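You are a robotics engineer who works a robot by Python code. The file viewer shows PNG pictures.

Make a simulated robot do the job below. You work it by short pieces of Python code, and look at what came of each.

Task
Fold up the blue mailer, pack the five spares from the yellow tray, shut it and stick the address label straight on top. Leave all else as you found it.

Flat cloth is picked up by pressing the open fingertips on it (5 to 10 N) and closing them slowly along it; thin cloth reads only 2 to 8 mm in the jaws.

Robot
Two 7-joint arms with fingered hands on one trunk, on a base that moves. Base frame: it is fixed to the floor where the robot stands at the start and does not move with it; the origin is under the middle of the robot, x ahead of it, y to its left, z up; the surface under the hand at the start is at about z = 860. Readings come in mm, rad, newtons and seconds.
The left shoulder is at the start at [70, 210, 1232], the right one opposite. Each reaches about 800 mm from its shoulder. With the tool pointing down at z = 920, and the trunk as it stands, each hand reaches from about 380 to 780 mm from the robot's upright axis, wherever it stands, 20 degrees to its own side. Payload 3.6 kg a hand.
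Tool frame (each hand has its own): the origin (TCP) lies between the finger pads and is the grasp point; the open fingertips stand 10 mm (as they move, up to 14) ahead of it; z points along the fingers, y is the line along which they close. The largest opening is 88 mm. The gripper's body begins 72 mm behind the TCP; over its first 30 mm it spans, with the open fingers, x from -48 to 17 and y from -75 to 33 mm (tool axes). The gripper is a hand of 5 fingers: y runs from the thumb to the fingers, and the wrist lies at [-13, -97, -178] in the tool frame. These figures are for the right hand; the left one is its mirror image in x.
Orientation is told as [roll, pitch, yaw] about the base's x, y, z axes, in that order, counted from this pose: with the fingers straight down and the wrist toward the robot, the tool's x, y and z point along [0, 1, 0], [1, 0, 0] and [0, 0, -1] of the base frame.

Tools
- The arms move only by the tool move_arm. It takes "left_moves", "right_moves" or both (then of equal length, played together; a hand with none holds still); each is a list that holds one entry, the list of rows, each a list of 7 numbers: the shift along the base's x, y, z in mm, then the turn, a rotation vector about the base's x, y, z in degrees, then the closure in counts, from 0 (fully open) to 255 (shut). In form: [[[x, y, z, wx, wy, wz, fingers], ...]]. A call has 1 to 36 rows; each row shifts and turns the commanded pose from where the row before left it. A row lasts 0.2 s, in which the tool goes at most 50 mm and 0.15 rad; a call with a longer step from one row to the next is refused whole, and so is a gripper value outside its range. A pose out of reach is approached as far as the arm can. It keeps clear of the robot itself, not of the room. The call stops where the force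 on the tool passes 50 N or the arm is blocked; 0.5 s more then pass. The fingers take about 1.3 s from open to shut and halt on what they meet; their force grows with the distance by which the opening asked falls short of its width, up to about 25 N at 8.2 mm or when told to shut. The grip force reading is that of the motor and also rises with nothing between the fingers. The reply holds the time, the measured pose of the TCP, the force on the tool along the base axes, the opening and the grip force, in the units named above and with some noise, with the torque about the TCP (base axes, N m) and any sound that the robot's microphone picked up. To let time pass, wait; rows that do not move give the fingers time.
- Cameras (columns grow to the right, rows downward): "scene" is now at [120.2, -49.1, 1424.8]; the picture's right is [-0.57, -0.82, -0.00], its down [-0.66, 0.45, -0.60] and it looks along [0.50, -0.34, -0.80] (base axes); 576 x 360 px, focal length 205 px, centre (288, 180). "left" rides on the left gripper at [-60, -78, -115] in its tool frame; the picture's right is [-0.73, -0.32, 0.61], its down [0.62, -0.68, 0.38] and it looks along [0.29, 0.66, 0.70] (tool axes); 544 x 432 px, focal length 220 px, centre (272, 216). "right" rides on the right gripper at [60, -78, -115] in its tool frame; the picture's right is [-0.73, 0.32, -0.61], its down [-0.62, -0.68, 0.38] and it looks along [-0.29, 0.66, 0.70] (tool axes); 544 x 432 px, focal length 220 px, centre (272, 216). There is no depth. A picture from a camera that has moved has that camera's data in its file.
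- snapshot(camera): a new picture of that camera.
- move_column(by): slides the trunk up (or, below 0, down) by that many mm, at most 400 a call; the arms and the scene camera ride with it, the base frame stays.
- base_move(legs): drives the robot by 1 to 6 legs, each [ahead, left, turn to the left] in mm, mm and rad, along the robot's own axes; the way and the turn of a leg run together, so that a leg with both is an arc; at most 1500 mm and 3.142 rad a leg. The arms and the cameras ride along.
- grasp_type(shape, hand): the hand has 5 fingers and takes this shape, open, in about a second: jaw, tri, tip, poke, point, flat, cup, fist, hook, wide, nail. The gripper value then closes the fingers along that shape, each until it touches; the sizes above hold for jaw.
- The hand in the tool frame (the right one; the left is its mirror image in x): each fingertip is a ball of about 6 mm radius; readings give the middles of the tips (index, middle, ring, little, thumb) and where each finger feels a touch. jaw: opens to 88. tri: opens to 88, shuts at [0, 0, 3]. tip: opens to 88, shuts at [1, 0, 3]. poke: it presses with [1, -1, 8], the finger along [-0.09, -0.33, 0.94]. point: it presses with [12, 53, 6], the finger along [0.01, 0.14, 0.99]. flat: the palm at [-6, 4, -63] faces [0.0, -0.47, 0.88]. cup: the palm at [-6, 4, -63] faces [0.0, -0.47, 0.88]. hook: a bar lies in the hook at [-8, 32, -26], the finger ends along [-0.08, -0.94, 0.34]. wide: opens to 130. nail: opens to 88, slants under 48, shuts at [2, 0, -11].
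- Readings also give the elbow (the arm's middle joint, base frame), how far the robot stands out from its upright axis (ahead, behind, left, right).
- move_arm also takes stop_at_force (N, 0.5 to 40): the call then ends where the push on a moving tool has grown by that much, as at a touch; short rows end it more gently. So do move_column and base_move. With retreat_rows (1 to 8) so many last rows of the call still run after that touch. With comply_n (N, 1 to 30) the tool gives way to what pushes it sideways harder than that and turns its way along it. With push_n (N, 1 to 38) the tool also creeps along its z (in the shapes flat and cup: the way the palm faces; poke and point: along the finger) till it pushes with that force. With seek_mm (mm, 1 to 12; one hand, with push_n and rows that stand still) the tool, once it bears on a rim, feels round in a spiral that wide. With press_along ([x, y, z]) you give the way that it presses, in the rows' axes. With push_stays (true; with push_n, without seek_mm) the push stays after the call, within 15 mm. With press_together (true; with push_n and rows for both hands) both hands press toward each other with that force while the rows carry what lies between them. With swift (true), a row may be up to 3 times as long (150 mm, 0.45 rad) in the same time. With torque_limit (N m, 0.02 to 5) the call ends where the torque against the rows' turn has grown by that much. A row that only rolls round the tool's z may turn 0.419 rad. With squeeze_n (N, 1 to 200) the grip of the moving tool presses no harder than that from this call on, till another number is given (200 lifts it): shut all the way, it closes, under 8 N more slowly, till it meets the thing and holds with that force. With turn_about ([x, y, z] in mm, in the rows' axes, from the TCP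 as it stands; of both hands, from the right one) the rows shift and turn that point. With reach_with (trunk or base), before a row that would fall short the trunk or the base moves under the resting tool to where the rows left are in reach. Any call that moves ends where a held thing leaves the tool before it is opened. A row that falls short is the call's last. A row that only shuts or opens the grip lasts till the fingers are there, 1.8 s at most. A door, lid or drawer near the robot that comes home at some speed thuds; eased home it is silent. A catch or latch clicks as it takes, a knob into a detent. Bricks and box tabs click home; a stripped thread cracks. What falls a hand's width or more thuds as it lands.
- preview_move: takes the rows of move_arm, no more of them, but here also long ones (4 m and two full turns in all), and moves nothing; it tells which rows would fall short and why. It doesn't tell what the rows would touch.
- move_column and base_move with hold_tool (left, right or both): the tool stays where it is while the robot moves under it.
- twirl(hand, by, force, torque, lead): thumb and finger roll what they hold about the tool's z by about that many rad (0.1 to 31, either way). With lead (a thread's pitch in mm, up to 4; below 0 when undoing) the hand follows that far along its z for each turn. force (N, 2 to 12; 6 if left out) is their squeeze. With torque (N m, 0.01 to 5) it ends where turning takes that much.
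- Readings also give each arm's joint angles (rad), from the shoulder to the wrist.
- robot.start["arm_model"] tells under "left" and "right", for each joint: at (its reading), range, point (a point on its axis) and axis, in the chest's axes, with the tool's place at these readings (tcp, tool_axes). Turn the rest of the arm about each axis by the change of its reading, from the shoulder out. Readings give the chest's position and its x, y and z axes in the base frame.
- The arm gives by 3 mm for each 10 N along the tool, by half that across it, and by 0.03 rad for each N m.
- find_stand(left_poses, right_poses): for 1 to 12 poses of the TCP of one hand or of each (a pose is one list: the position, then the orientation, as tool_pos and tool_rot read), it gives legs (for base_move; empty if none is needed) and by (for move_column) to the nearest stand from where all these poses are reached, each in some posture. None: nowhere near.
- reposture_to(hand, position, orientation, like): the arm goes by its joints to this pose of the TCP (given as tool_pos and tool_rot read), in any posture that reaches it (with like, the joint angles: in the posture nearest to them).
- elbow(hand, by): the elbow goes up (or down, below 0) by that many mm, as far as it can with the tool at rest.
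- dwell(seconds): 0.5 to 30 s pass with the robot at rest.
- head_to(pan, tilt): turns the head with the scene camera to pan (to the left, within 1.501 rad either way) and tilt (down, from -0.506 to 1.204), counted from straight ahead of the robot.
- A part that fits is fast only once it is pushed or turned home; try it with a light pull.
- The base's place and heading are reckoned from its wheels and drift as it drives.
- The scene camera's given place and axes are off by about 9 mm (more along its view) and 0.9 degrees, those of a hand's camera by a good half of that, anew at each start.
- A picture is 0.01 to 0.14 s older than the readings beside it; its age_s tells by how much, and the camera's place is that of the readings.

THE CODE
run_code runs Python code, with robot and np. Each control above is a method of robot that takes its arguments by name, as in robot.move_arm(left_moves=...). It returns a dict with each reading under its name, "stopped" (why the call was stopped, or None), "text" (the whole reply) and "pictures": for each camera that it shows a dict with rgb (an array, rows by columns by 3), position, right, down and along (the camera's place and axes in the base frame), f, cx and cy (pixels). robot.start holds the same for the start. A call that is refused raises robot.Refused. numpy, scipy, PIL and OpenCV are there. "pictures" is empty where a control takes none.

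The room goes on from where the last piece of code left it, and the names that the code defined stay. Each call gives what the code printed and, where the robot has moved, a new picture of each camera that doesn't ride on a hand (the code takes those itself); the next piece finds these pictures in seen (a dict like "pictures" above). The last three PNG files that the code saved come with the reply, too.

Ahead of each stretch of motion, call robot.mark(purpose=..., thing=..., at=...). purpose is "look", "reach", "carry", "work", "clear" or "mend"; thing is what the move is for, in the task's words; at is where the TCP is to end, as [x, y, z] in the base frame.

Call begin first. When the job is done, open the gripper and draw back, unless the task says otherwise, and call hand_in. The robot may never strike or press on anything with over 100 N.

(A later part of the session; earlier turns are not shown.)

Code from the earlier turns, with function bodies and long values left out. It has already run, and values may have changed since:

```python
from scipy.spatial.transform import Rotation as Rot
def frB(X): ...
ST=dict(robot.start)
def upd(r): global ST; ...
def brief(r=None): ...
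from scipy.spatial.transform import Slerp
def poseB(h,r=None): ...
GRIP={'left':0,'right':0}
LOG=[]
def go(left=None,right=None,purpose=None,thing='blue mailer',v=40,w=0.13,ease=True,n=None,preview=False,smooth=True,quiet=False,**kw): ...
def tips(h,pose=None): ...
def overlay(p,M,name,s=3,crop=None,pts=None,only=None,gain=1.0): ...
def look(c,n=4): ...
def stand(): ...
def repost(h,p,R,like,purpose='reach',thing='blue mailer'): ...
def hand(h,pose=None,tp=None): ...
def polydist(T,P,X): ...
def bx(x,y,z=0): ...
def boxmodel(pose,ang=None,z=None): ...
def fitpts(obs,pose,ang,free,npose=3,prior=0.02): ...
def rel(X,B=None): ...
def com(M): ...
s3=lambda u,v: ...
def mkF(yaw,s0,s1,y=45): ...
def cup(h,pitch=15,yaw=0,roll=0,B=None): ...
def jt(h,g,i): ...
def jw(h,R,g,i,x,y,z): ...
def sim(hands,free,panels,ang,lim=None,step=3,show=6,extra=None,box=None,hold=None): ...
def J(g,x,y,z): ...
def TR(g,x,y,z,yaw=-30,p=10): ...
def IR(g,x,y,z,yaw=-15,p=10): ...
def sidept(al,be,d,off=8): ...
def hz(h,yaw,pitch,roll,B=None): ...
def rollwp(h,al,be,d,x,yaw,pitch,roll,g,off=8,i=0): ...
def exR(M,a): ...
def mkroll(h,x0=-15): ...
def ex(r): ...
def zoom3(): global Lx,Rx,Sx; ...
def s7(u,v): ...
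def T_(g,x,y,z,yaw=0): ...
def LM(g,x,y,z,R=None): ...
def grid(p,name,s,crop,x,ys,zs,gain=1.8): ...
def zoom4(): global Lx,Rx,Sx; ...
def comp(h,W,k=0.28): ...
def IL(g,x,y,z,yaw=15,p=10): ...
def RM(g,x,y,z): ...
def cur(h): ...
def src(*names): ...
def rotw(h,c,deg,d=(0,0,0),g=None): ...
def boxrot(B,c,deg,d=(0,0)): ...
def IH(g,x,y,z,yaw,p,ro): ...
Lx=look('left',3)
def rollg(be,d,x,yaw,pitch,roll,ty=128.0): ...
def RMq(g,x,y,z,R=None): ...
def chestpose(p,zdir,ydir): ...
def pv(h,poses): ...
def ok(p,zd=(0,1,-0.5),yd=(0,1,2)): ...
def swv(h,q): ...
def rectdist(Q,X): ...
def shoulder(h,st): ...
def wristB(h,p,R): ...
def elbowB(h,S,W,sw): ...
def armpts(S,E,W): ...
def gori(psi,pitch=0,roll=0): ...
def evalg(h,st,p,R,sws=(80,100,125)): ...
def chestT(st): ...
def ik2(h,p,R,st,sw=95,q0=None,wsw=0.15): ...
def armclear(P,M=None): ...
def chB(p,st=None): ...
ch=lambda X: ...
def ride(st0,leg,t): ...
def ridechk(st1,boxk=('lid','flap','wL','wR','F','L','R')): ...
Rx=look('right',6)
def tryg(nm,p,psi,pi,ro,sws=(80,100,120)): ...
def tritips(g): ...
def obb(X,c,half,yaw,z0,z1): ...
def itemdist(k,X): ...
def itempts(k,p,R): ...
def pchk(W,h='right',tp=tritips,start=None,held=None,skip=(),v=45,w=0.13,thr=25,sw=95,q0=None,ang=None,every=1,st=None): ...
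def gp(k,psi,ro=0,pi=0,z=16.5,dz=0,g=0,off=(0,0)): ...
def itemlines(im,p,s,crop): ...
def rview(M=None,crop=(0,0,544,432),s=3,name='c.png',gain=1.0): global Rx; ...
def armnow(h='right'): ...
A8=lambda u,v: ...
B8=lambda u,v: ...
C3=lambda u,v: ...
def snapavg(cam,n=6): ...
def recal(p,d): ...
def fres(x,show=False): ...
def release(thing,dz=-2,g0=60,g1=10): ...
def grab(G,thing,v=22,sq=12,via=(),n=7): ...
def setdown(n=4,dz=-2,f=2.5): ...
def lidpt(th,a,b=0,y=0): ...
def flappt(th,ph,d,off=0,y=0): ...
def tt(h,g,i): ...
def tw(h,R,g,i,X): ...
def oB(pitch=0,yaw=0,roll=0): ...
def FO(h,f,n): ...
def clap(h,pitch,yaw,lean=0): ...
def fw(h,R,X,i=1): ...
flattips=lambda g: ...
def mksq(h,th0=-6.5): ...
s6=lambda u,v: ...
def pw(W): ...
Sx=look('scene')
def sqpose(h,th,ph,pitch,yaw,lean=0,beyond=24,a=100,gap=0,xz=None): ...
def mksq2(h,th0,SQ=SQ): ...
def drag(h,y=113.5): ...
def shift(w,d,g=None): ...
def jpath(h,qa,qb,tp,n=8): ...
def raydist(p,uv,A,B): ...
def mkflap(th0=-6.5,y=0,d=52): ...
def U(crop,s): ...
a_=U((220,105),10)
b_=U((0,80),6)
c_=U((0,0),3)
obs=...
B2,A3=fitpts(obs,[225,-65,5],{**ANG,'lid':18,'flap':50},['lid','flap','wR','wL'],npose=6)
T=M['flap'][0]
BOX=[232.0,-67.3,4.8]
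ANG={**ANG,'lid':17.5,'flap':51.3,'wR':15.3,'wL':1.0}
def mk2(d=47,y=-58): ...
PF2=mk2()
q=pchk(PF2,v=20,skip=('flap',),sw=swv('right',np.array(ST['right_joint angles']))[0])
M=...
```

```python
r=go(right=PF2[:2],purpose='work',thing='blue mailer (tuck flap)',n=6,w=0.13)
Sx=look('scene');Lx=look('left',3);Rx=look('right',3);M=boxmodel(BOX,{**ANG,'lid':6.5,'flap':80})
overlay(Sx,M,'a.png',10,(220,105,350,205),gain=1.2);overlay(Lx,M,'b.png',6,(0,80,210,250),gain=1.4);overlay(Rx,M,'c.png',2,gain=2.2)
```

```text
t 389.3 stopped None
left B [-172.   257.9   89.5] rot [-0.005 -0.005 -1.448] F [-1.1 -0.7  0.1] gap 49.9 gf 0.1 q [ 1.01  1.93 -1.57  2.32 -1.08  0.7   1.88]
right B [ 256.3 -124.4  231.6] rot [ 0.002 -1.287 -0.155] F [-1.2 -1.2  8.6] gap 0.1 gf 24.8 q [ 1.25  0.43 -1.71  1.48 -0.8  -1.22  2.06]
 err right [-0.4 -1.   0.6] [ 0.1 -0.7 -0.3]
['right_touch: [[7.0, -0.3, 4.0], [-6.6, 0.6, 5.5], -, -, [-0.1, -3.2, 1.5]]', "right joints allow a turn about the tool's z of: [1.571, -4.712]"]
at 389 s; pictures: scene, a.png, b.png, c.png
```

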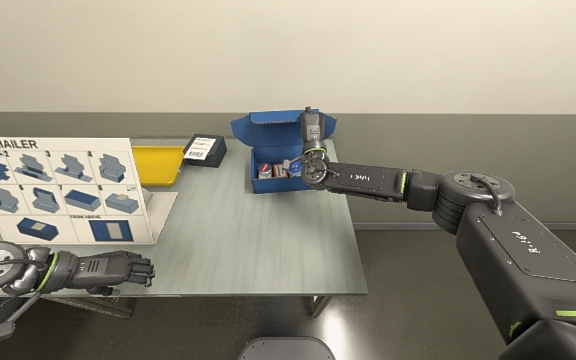

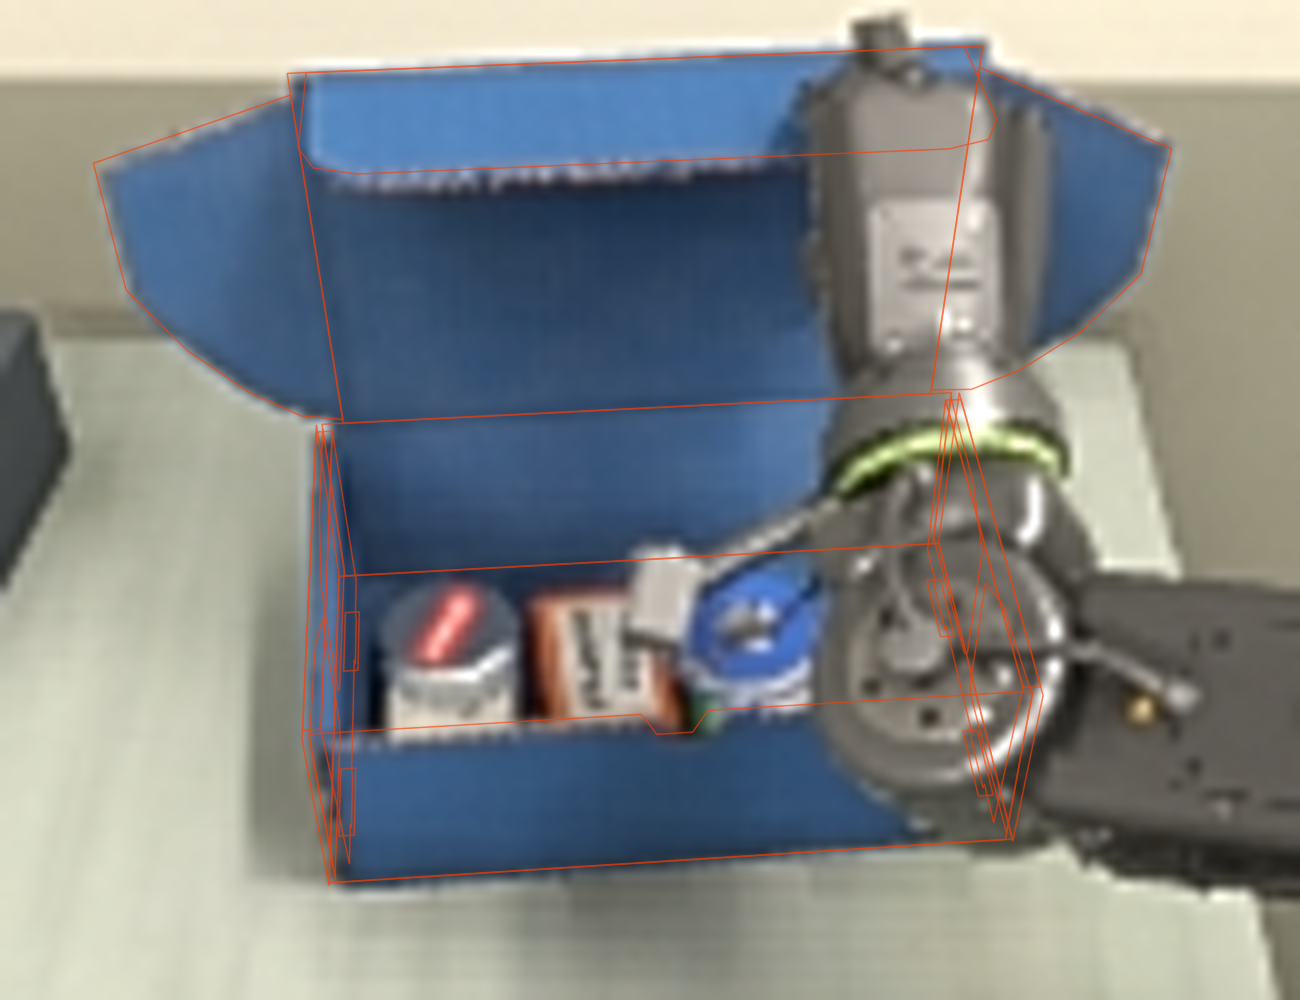

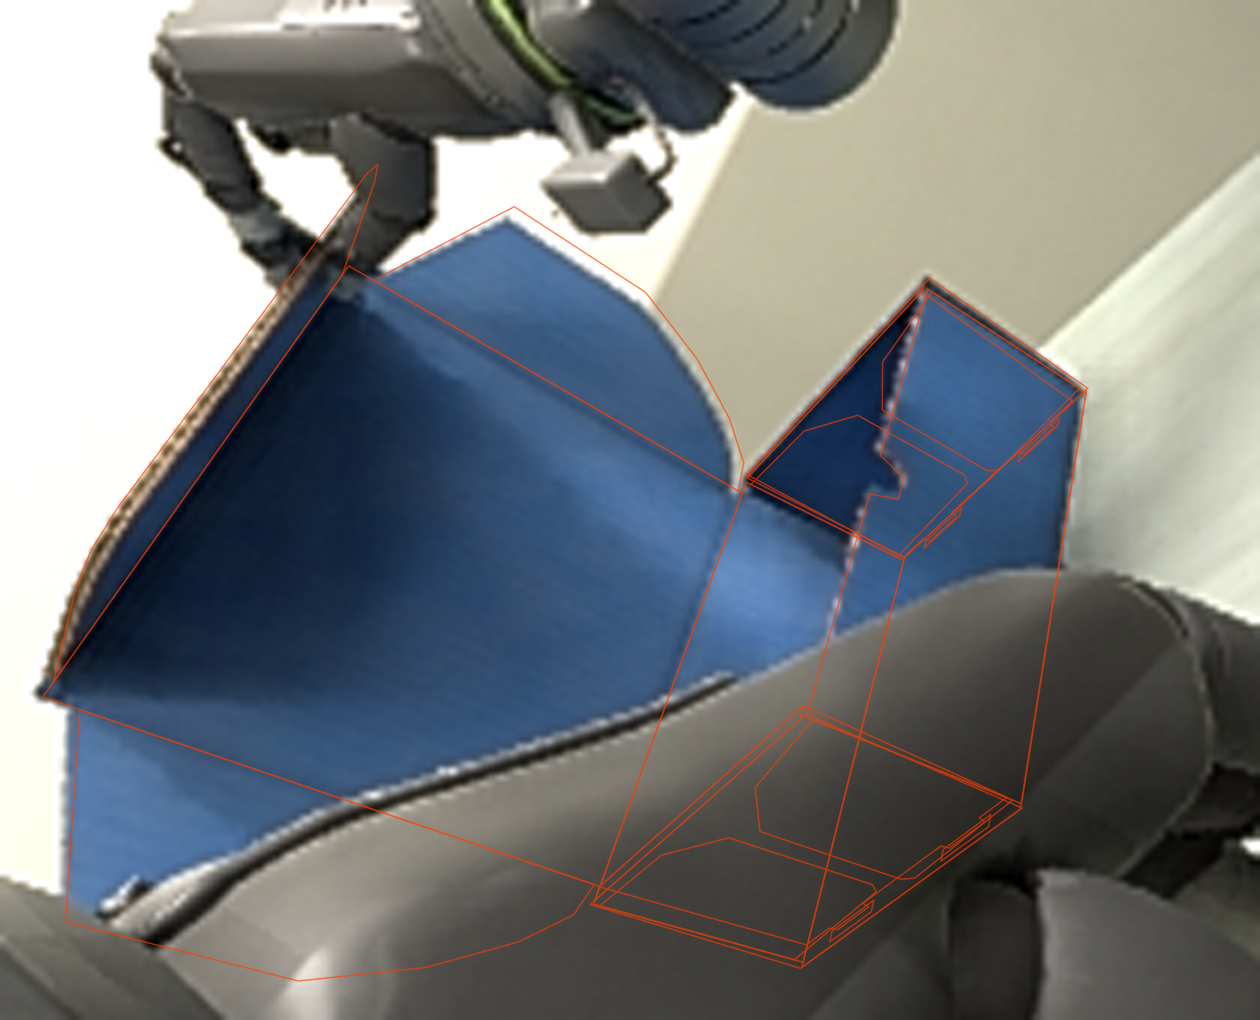

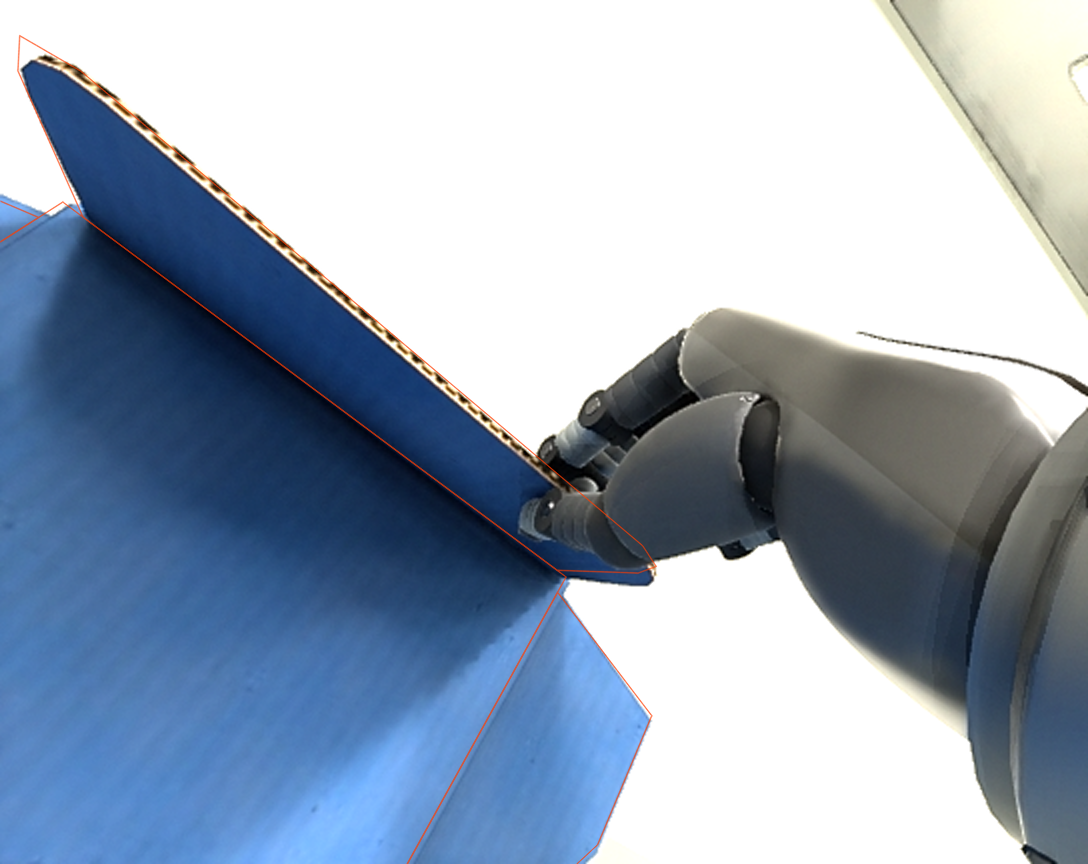

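```python
r=go(right=PF2[2:],purpose='work',thing='blue mailer (tuck flap)',n=7,w=0.13)
Sx=look('scene');Lx=look('left',3);Rx=look('right',3);M=boxmodel(BOX,{**ANG,'lid':5.5,'flap':113})
overlay(Sx,M,'a.png',10,(220,105,350,205),gain=1.2);overlay(Lx,M,'b.png',6,(0,80,210,250),gain=1.4);overlay(Rx,M,'c.png',2,gain=2.2)
```

```text
t 391.2 stopped None
left B [-171.7  257.9   89.5] rot [-0.005 -0.005 -1.446] F [0.  0.3 0.1] gap 49.9 gf 0.2 q [ 1.01  1.94 -1.57  2.32 -1.08  0.7   1.88]
right B [ 253.5 -121.6  185.2] rot [ 0.    -1.25  -0.129] F [-0.6  0.1  4.3] gap 43.7 gf 0.0 q [ 1.18  0.42 -1.72  1.43 -0.86 -1.19  2.12]
 err right [ 2.1  2.3 -3.2] [-0.   0.4  0.1]
['right_touch: [[5.5, 27.7, 3.7], [-6.5, 28.4, 5.1], -, -, -]', "right joints allow a turn about the tool's z of: [1.745, -4.712]"]
at 392 s; pictures: scene, a.png, b.png, c.png
```

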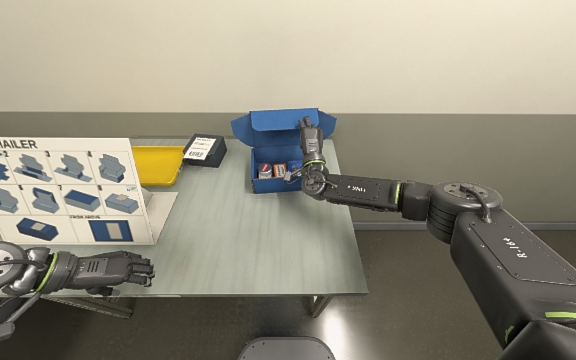

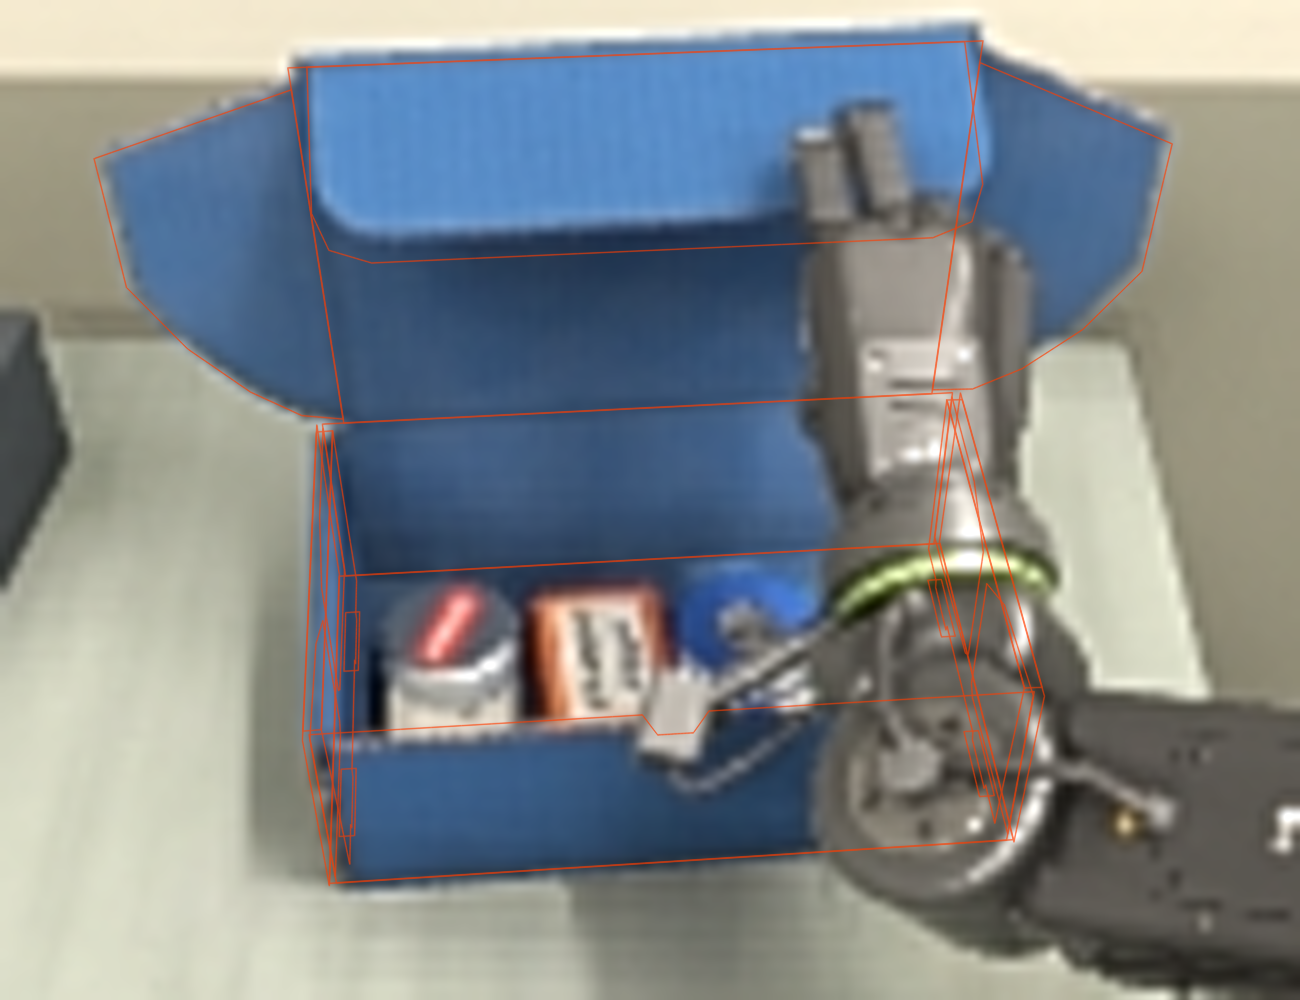

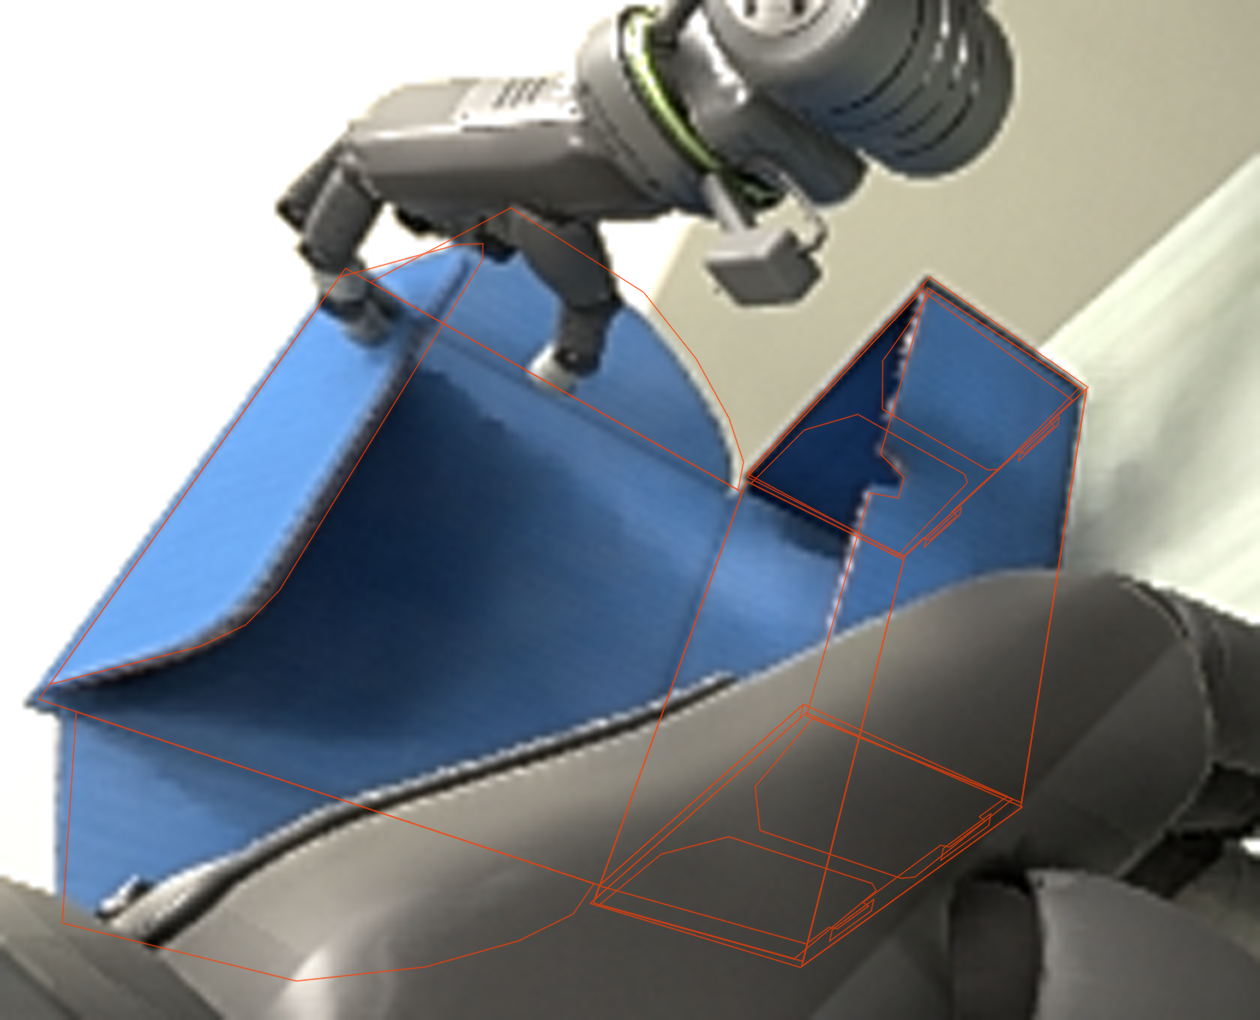

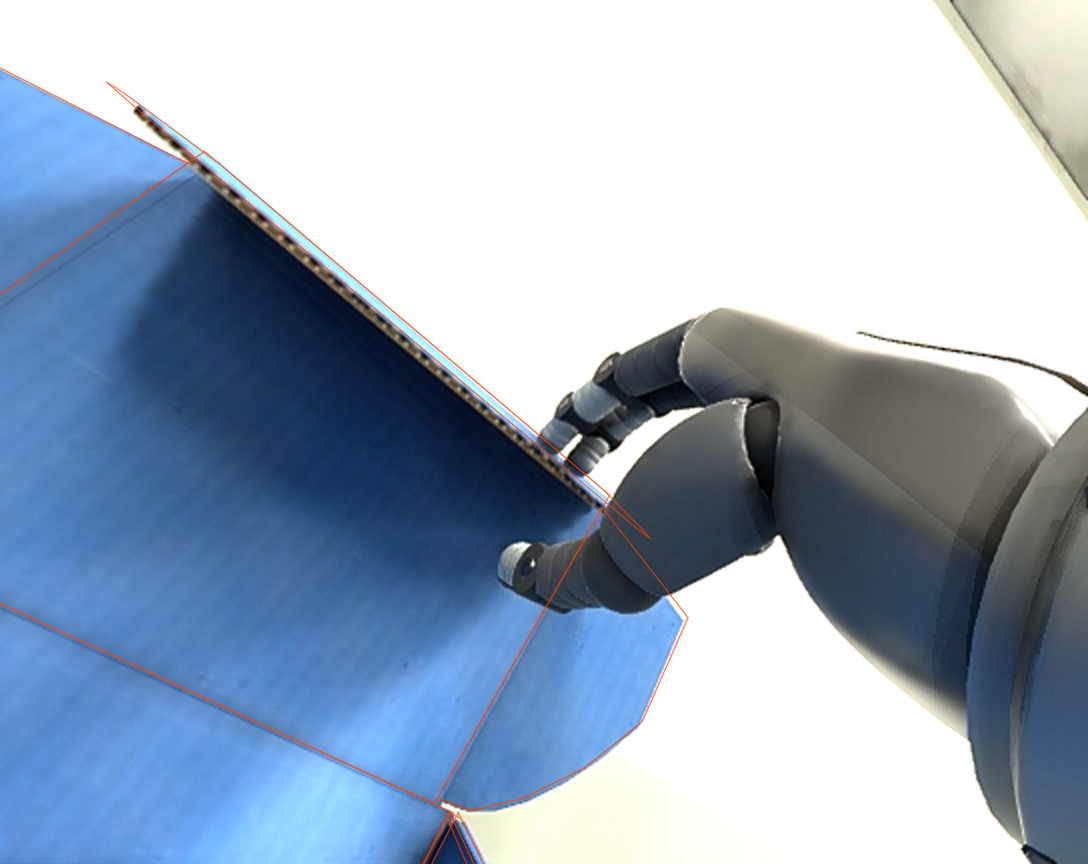

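```python
ANG={**ANG,'lid':-3.5,'flap':60};th0=-6.0
PL=mksq2('left',th0);PR=mksq2('right',th0);QL=drag('left');QR=drag('right')
rdyR=shift(PR[0],[-75,-22,8])
Wr=[tw('right',oB(-70),115,1,flappt(1,85,50,8,-65)),tw('right',oB(-66),70,1,flappt(-4,58,54,12,-68))]
Wr+=[(bx(-28,-85,244),oB(-58,0,-8),30)]
mid=Slerp([0,1],Rot.from_matrix([Wr[-1][1],rdyR[1]]))(0.5).as_matrix()
Wr+=[(bx(-38,-135,238),mid,10),rdyR]
pw(Wr)
go(right=Wr,preview=True,v=40)
q=pchk(Wr,v=40,sw=85);print(q.round(2))
qL=pchk(PL[1:]+QL,'left',flattips,start=PL[0],q0=np.array([1.37,0.98,-1.55,1.88,1.8,-0.67,2.08]),skip=('wL','lid','flap'),v=25)
qR=pchk(PR[1:]+QR,'right',flattips,start=PR[0],q0=np.array([1.34,1.06,-1.52,1.92,1.78,-0.66,2.1]),skip=('wR','lid','flap'),v=25)
for off,yw,pt in(([-200,-40,20],10,35),([-260,-30,0],15,30),([-160,-10,30],10,40)):
    w=shift(fw('left',clap('left',pt,yw),(121,178,168)),off)
    q,e,mg,P=ik2('left',w[0],w[1],stand(),q0=np.array([1.37,0.98,-1.55,1.88,1.8,-0.67,2.08]));print(q.round(2),e,mg);jpath('left',np.array(ST['left_joint angles']),q,flattips(0),6)
```

```text
-6.0 0 178.5 ring [118.1 178.5 169.3]
-5.0 10 165.5 ring [107.  165.5 170.7]
-3.0 25 160.0 ring [ 89.2 160.  172.4]
-1.0 45 151.0 ring [ 68. 151. 173.]
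1.0 65 136.5 ring [ 49.4 136.5 174.2]
3.0 82 123.0 middle [ 37.3 123.  175.6]
5.0 96 113.0 middle [ 30.4 113.  174.8]
[ 251.5 -123.9  212.5] [ 14.7 -58.  208.7] [ 0.94  0.08 -0.34] [0.34 0.03 0.94] 115
[ 272.4 -125.1  236.2] [ 35.4 -61.  232.4] [ 0.91  0.08 -0.41] [0.41 0.03 0.91] 70
[ 211.2 -154.3  247.8] [-28. -85. 244.] [ 0.85 -0.07 -0.52] [0.53 0.04 0.85] 30
[ 205.4 -205.   241.8] [ -38. -135.  238.] [ 0.37  0.5  -0.78] [ 0.92 -0.32  0.22] 10
[ 225.6 -238.2  233. ] [ -20.7 -169.8  229.2] [-0.08  0.95 -0.3 ] [ 0.82 -0.12 -0.57] 0
21 rows; every row is in reach
right fingertips at the last pose, as now bent (base frame): [[551.0, -658.0, 1082.0], [543.0, -660.0, 1071.0], [505.0, -702.0, 1093.0], [497.0, -709.0, 1087.0], [509.0, -647.0, 1105.0]]
21 rows
0 [254, -122, 185] e0 q6:0.28 sw85 {}
1 [252, -123, 198] e0 q6:0.29 sw85 {}
2 [256, -124, 221] e0 q6:0.31 sw85 {'flap': 'middle10'}
3 [269, -127, 239] e0 q6:0.35 sw85 {'flap': 'index2'}
4 [224, -146, 247] e0 q6:0.27 sw72 {}
5 [210, -159, 248] e0 q6:0.26 sw63 {}
6 [209, -168, 247] e0 q6:0.25 sw65 {}
7 [208, -176, 247] e0 q6:0.24 sw73 {}
8 [207, -182, 246] e0 q6:0.27 sw86 {}
9 [206, -188, 245] e0 q6:0.33 sw85 {}
10 [206, -193, 244] e0 q6:0.40 sw85 {}
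11 [206, -198, 243] e0 q6:0.46 sw85 {}
12 [205, -203, 242] e0 q6:0.53 sw85 {}
13 [206, -209, 241] e0 q6:0.59 sw85 {}
14 [207, -213, 240] e0 q6:0.64 sw85 {}
15 [208, -218, 239] e0 q6:0.68 sw85 {}
16 [211, -223, 238] e0 q6:0.70 sw85 {}
17 [214, -227, 237] e0 q6:0.70 sw85 {}
18 [217, -231, 236] e0 q6:0.68 sw85 {}
19 [221, -235, 234] e0 q6:0.63 sw85 {}
20 [224, -237, 233] e0 q6:0.58 sw85 {}
21 [226, -238, 233] e0 q6:0.55 sw85 {}
[ 1.41  0.78 -1.43  1.14  2.17 -0.86  0.97]
11 rows
0 [274, 84, 225] e0 q5:0.63 sw95 {}
1 [270, 77, 226] e0 q5:0.66 sw95 {}
2 [257, 66, 227] e0 q5:0.78 sw95 {}
3 [239, 52, 228] e0 q3:0.88 sw95 {}
4 [226, 32, 229] e0 q7:0.76 sw95 {}
5 [214, 12, 231] e0 q7:0.43 sw95 {}
6 [201, -3, 230] e0 q7:0.36 sw95 {}
7 [185, -1, 223] e0 q7:0.41 sw95 {}
8 [175, 3, 214] e0 q7:0.50 sw95 {}
9 [169, 7, 201] e0 q7:0.62 sw95 {}
10 [169, 10, 188] e0 q7:0.74 sw95 {}
11 [169, 12, 182] e0 q7:0.81 sw95 {}
11 rows
0 [298, -210, 225] e1 q4:0.26 sw95 {}
1 [293, -203, 226] e0 q5:0.34 sw95 {}
2 [278, -195, 227] e0 q5:0.43 sw95 {}
3 [258, -184, 228] e0 q5:0.64 sw95 {}
4 [242, -167, 229] e0 q3:0.89 sw95 {}
5 [228, -148, 231] e0 q3:0.88 sw95 {}
6 [212, -135, 230] e0 q3:0.88 sw95 {}
7 [196, -141, 223] e0 q6:0.86 sw95 {}
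8 [187, -146, 214] e0 q6:0.82 sw95 {}
9 [183, -151, 201] e0 q6:0.77 sw95 {}
10 [183, -155, 188] e0 q6:0.71 sw95 {}
11 [183, -156, 182] e0 q6:0.69 sw95 {}
[ 1.29  1.06 -1.42  2.23  0.7  -0.77  2.73] 0.013625757478861585 (np.float64(0.27633422094662663), 7)
0.0 [-173.  261.   88.] f [ 0.29 -0.84 -0.47] n [-0.16  0.44 -0.89] card 134 tab 95 sw 115
0.17 [-100.  192.  128.] f [ 0.54 -0.82 -0.17] n [-0.21  0.07 -0.98] card 125 tab 158 sw 109
0.33 [-36. 142. 176.] f [ 0.74 -0.67  0.03] n [-0.25 -0.31 -0.92] card 118 tab 201 sw 103
0.5 [ 17. 107. 217.] f [ 0.89 -0.46  0.08] n [-0.27 -0.64 -0.72] card 120 tab 220 sw 98
0.67 [ 58.  79. 243.] f [ 0.96 -0.26 -0.05] n [-0.25 -0.86 -0.45] card 132 tab 216 sw 93
0.83 [ 83.  51. 249.] f [ 0.95 -0.13 -0.29] n [-0.19 -0.96 -0.19] card 148 tab 196 sw 89
1.0 [ 85.  16. 239.] f [ 0.82 -0.07 -0.57] n [-0.09 -1.   -0.  ] card 171 tab 170 sw 86
[ 0.95  1.22 -1.25  2.43  0.46 -0.67  2.72] 0.4105582201163664 (np.float64(0.08174518564078759), 4)
0.0 [-173.  261.   88.] f [ 0.29 -0.84 -0.47] n [-0.16  0.44 -0.89] card 134 tab 95 sw 115
0.17 [-118.  192.  122.] f [ 0.5  -0.84 -0.21] n [-0.22  0.11 -0.97] card 136 tab 149 sw 111
0.33 [-72. 138. 161.] f [ 0.69 -0.73 -0.03] n [-0.29 -0.24 -0.93] card 138 tab 185 sw 106
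0.5 [-34. 100. 196.] f [ 0.84 -0.55  0.03] n [-0.33 -0.55 -0.76] card 145 tab 201 sw 101
0.67 [ -4.  73. 218.] f [ 0.93 -0.36 -0.05] n [-0.34 -0.79 -0.51] card 156 tab 196 sw 96
0.83 [ 14.  50. 224.] f [ 0.94 -0.23 -0.24] n [-0.28 -0.93 -0.23] card 172 tab 175 sw 91
1.0 [ 17.  27. 215.] f [ 0.85 -0.15 -0.5 ] n [-0.18 -0.98  0.  ] card 189 tab 146 sw 85
[ 1.66  1.06 -1.74  2.04  1.07 -0.61  2.54] 3.8814306053324284e-13 (np.float64(0.4631100930530101), 7)
0.0 [-173.  261.   88.] f [ 0.29 -0.84 -0.47] n [-0.16  0.44 -0.89] card 134 tab 95 sw 115
0.17 [-96. 197. 130.] f [ 0.55 -0.82 -0.16] n [-0.22  0.04 -0.97] card 117 tab 160 sw 108
0.33 [-24. 157. 179.] f [ 0.76 -0.65  0.04] n [-0.26 -0.36 -0.89] card 98 tab 201 sw 103
0.5 [ 38. 131. 221.] f [ 0.9  -0.42  0.05] n [-0.28 -0.68 -0.68] card 91 tab 219 sw 98
0.67 [ 88. 109. 247.] f [ 0.97 -0.23 -0.1 ] n [-0.25 -0.87 -0.41] card 96 tab 216 sw 96
0.83 [119.  83. 256.] f [ 0.93 -0.12 -0.36] n [-0.19 -0.97 -0.16] card 109 tab 200 sw 95
1.0 [127.  49. 254.] f [ 0.76 -0.07 -0.64] n [-0.09 -1.   -0.  ] card 133 tab 184 sw 95
at 392 s; pictures: scene
```

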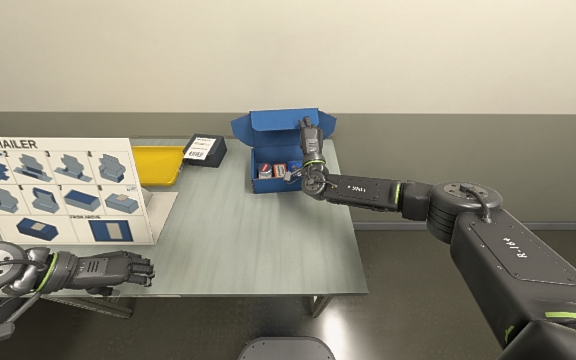

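```python
rdyR=shift(fw('right',clap('right',40,18),(118,178.5,169)),[-80,-22,10])
Wr=[tw('right',oB(-70),115,1,flappt(1,85,50,8,-65)),tw('right',oB(-64),70,1,flappt(-4,58,56,16,-68))]
Wr+=[(bx(-24,-85,258),oB(-54,0,-10),30)]
mid=Slerp([0,1],Rot.from_matrix([Wr[-1][1],rdyR[1]]))(0.5).as_matrix()
Wr+=[(bx(-38,-135,248),mid,10),rdyR]
r=go(right=Wr,purpose='clear',thing='blue mailer (tuck flap)',v=30,w=0.14)
Sx=look('scene');Lx=look('left',3);Rx=look('right',3);M=boxmodel(BOX,ANG)
overlay(Sx,M,'a.png',10,(220,95,350,205),gain=1.2);overlay(Lx,M,'b.png',6,(0,80,210,250),gain=1.4);overlay(Rx,M,'c.png',2,gain=1.2)
```

```text
t 397.4 stopped None
left B [-170.4  259.4   89.2] rot [-0.007 -0.004 -1.449] F [ 1.3 -0.7 -0.5] gap 49.9 gf 0.2 q [ 0.98  1.94 -1.55  2.32 -1.06  0.69  1.87]
right B [ 224.2 -234.   232.4] rot [ 1.198  0.6   -0.413] F [ 0.7 -0.1 -0.2] gap 83.0 gf 0.1 q [ 1.23  0.78 -1.11  1.26  1.85 -0.9   1.18]
 err right [ 1.7  0.1 -2.3] [ 0.1 -0.2  0.6]
["right joints allow a turn about the tool's z of: [0.873, -1.571]"]
at 397 s; pictures: scene, a.png, b.png, c.png
```

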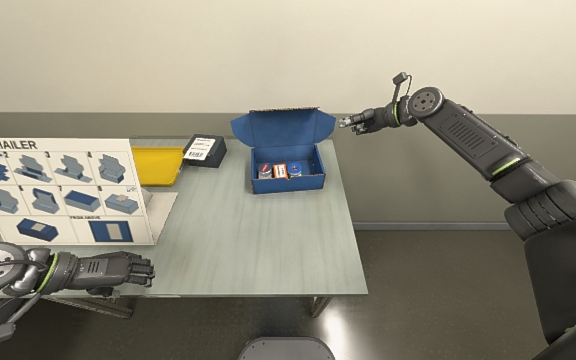

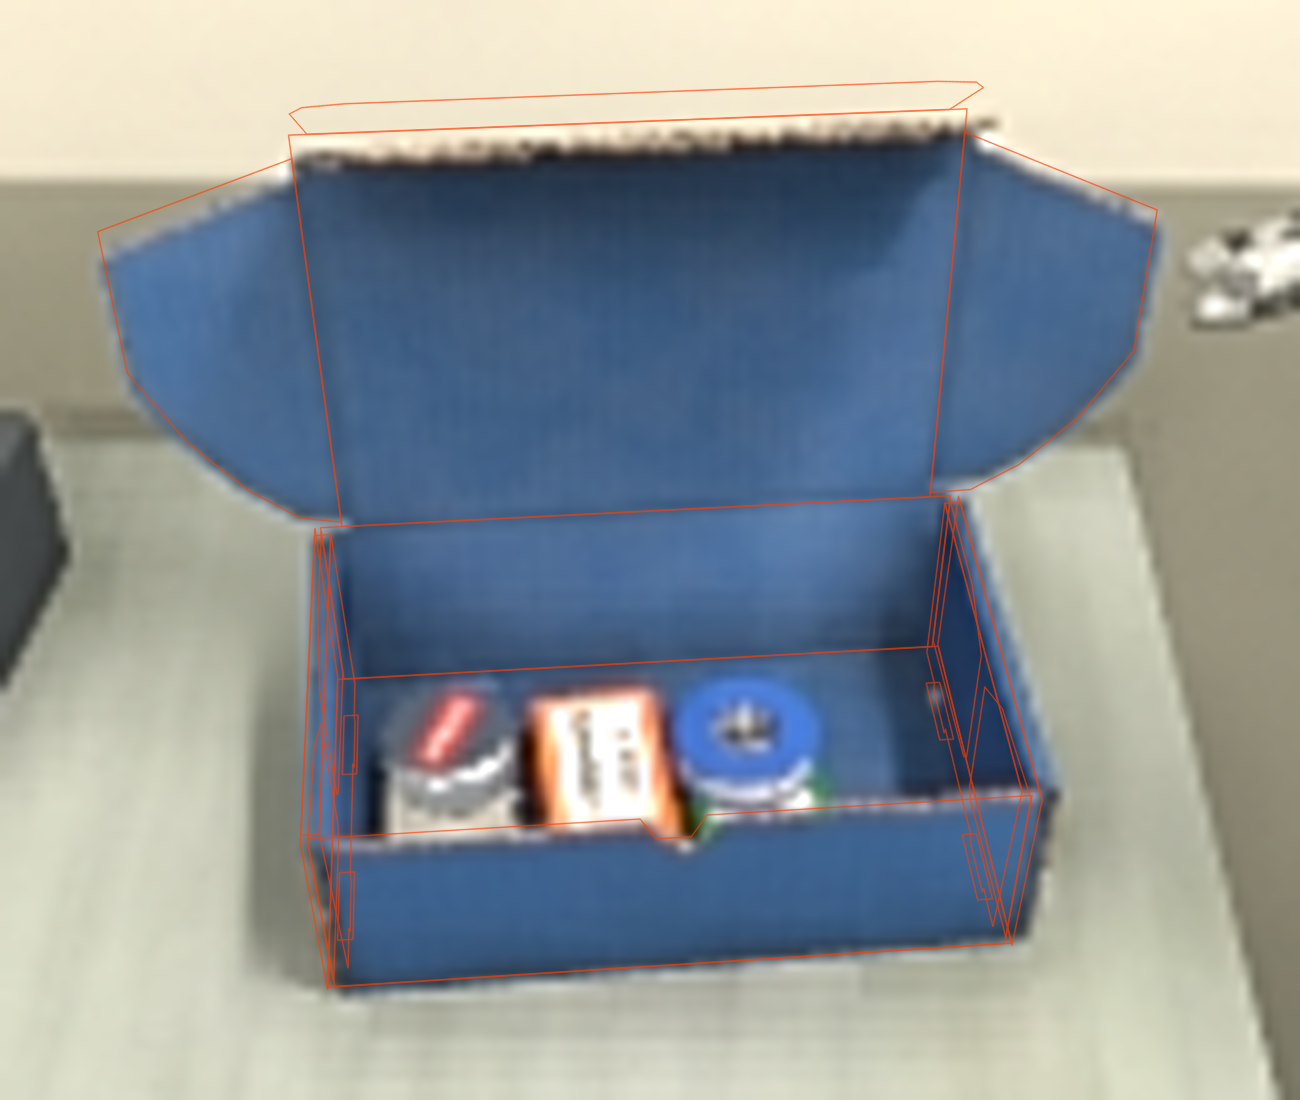

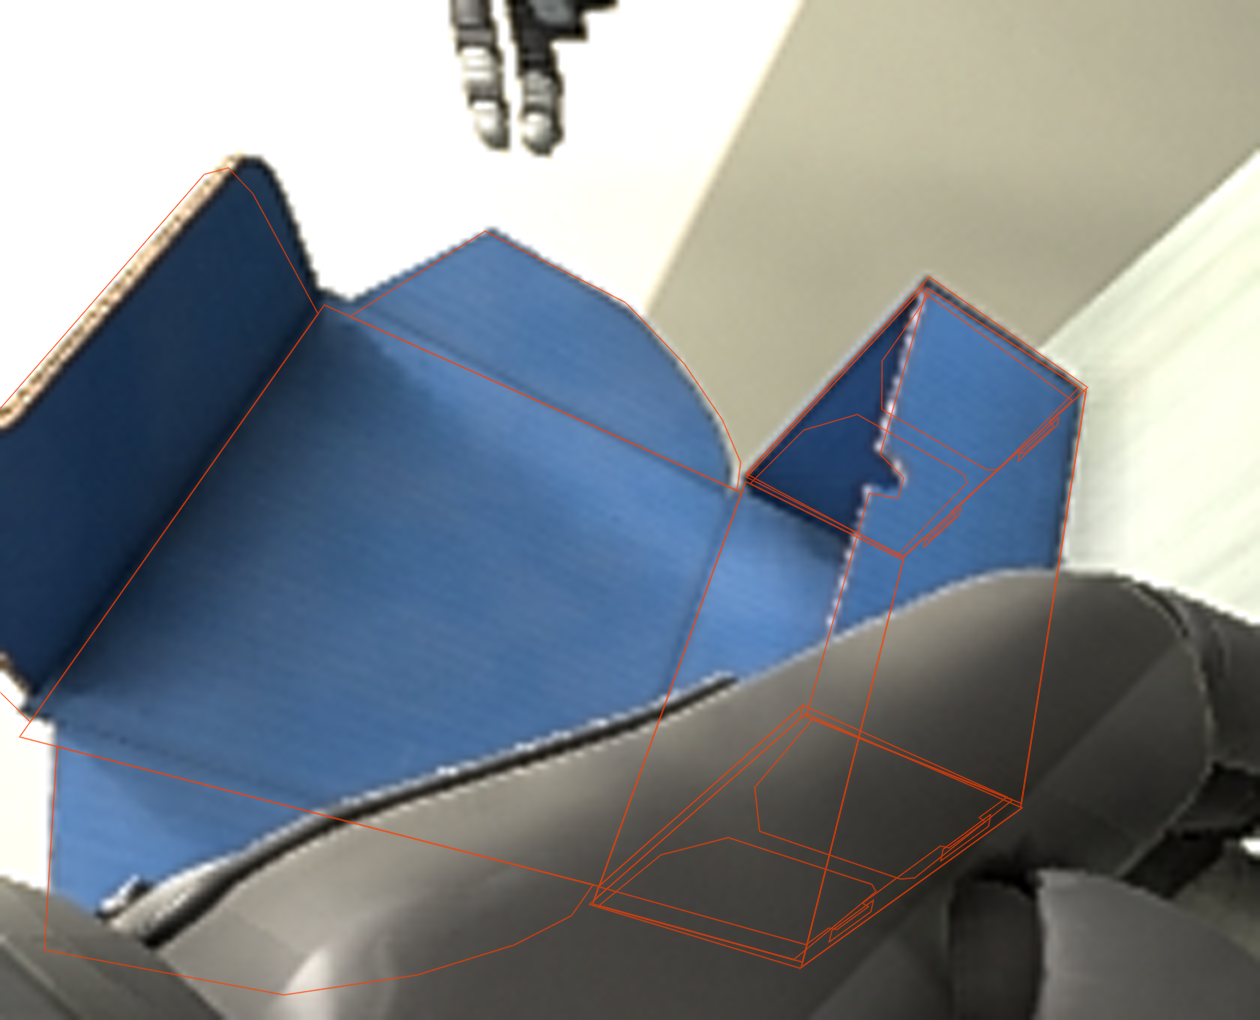

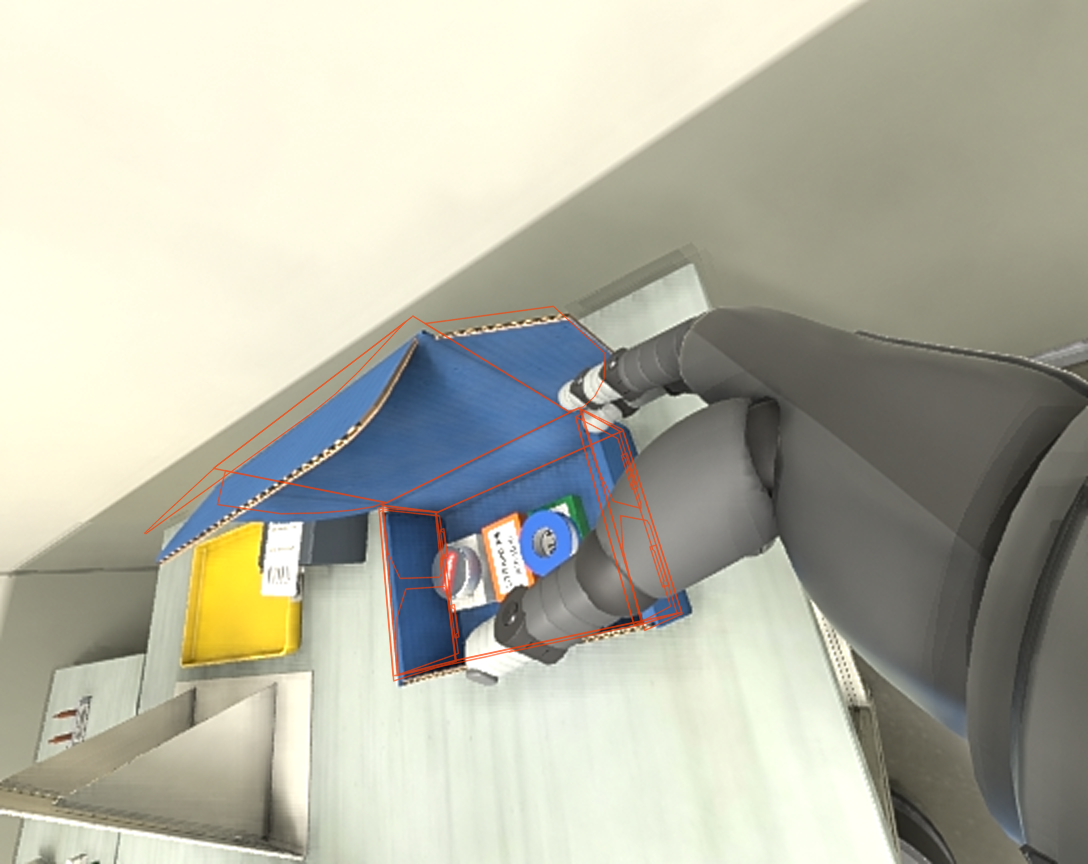

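```python
a_=U((220,95),10);c_=U((0,0),2)
obs=[(Sx,'base',3,a_(340,995)),(Sx,'base',2,a_(1030,940)),(Sx,'lid',1,a_(290,160)),(Sx,'wL',5,a_(102,262)),(Sx,'wR',5,a_(1160,226)),(Sx,'lid',0,a_(345,530)),(Sx,'F',(76,-116),a_(325,848)),(Sx,'F',(76,116),a_(1045,793)),
(Rx,'lid',2,c_(422,332)),(Rx,'wR',5,c_(568,316)),(Rx,'F',(76,-116),c_(402,684)),(Rx,'flap',3,c_(165,558)),(Rx,'lid',0,c_(388,508))]
B1,A2=fitpts(obs,BOX,ANG,['lid','flap','wR','wL'])
BOX=B1[:3];ANG=A2;th0=ANG['lid']-2.5
w=shift(fw('left',clap('left',40,12),(112,178,170)),[-140,-2,25])
q,e,mg,P=ik2('left',w[0],w[1],stand(),q0=np.array([1.37,0.98,-1.55,1.88,1.8,-0.67,2.08]),sw=85);print(q.round(2),e,mg);jpath('left',np.array(ST['left_joint angles']),q,flattips(0),6)
rdyL=w;qrdy=q
```

```text
pose [225.9 -71.7   4.6   0.    0.    0. ] {'B': 87.5, 'lid': -1.6, 'eBR': 90.0, 'wR': 12.9, 'iR': 92.0, 'F': 92.0, 'eBL': 90.0, 'eFR': 90.0, 'R': 90.0, 'sR': 88.0, 'eFL': 90.0, 'L': 90.5, 'sL': 88.0, 'iL': 91.0, 'wL': 9.1, 'flap': 66.9} res [0.6 1.8 1.3 0.5 1.8 1.  0.7 2.1 0.9 0.7 0.9 1.  0.8]
[ 1.34  1.08 -1.37  2.    1.16 -0.7   2.3 ] 3.177219996468087e-13 (np.float64(0.5118642245359293), 4)
0.0 [-172.  260.   89.] f [ 0.29 -0.83 -0.47] n [-0.16  0.44 -0.88] card 134 tab 96 sw 116
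0.17 [-88. 202. 133.] f [ 0.56 -0.81 -0.16] n [-0.19  0.06 -0.98] card 113 tab 165 sw 109
0.33 [-10. 167. 183.] f [ 0.78 -0.63  0.05] n [-0.19 -0.32 -0.93] card 89 tab 209 sw 103
0.5 [ 55. 148. 225.] f [ 0.92 -0.37  0.09] n [-0.19 -0.64 -0.74] card 75 tab 230 sw 98
0.67 [104. 130. 247.] f [ 0.98 -0.16 -0.06] n [-0.17 -0.86 -0.49] card 81 tab 223 sw 93
0.83 [131. 101. 252.] f [ 0.94 -0.07 -0.34] n [-0.15 -0.96 -0.22] card 98 tab 200 sw 88
1.0 [130.  56. 251.] f [ 0.76 -0.1  -0.64] n [-0.13 -0.99 -0.  ] card 119 tab 181 sw 85
at 397 s; pictures: none, as the robot has not moved
```

```python
robot.mark(purpose='reach',thing='blue mailer (lid wings)',at=[float(x) for x in frB(rdyL[0])])
upd(robot.grasp_type(shape='flat',hand='left'));GRIP['left']=0
r=repost('left',rdyL[0],rdyL[1],qrdy,'reach','blue mailer (lid wings)')
robot.mark(purpose='reach',thing='blue mailer (lid wings)',at=[float(x) for x in frB(poseB('right')[0])])
upd(robot.grasp_type(shape='flat',hand='right'));GRIP['right']=0
brief();print(ST['left_fingertips'],ST['right_fingertips'])
Sx=look('scene');Lx=look('left',3);Rx=look('right',3);M=boxmodel(BOX,ANG)
overlay(Sx,M,'a.png',7,(190,75,390,215),gain=1.2);overlay(Lx,M,'b.png',3,gain=1.2);overlay(Rx,M,'c.png',3,gain=1.2)
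```

```text
t 401.4 stopped None
left B [130.1  55.2 251.6] rot [-1.195  0.602  0.265] F [-0.2 -0.   0.3] gap 0.2 gf 0.1 q [ 1.38  1.09 -1.41  2.01  1.16 -0.69  2.31]
right B [ 224.2 -233.8  233.1] rot [ 1.198  0.6   -0.413] F [ 0.3  0.1 -0.8] gap 83.0 gf 0.0 q [ 1.25  0.8  -1.16  1.27  1.88 -0.88  1.18]
t 402.4 stopped None
left B [130.2  55.3 251.5] rot [-1.197  0.602  0.265] F [-0.7  0.3  1.1] gap 0.2 gf 0.1 q [ 1.38  1.09 -1.41  2.01  1.16 -0.69  2.31]
right B [ 224.1 -233.7  233.1] rot [ 1.198  0.6   -0.413] F [ 0.8 -1.2  0.1] gap 0.2 gf 0.0 q [ 1.25  0.8  -1.16  1.27  1.88 -0.88  1.18]
[[-10.2, 81.1, -21.0], [8.7, 89.1, -15.8], [27.1, 79.1, -16.3], [45.2, 63.2, -30.1], [-34.4, 46.8, -39.8]] [[9.7, 77.0, -16.0], [-9.1, 87.1, -14.3], [-26.6, 77.3, -15.6], [-46.8, 54.8, -23.4], [39.5, 43.0, -37.3]]
at 402 s; pictures: scene, a.png, b.png, c.png
```

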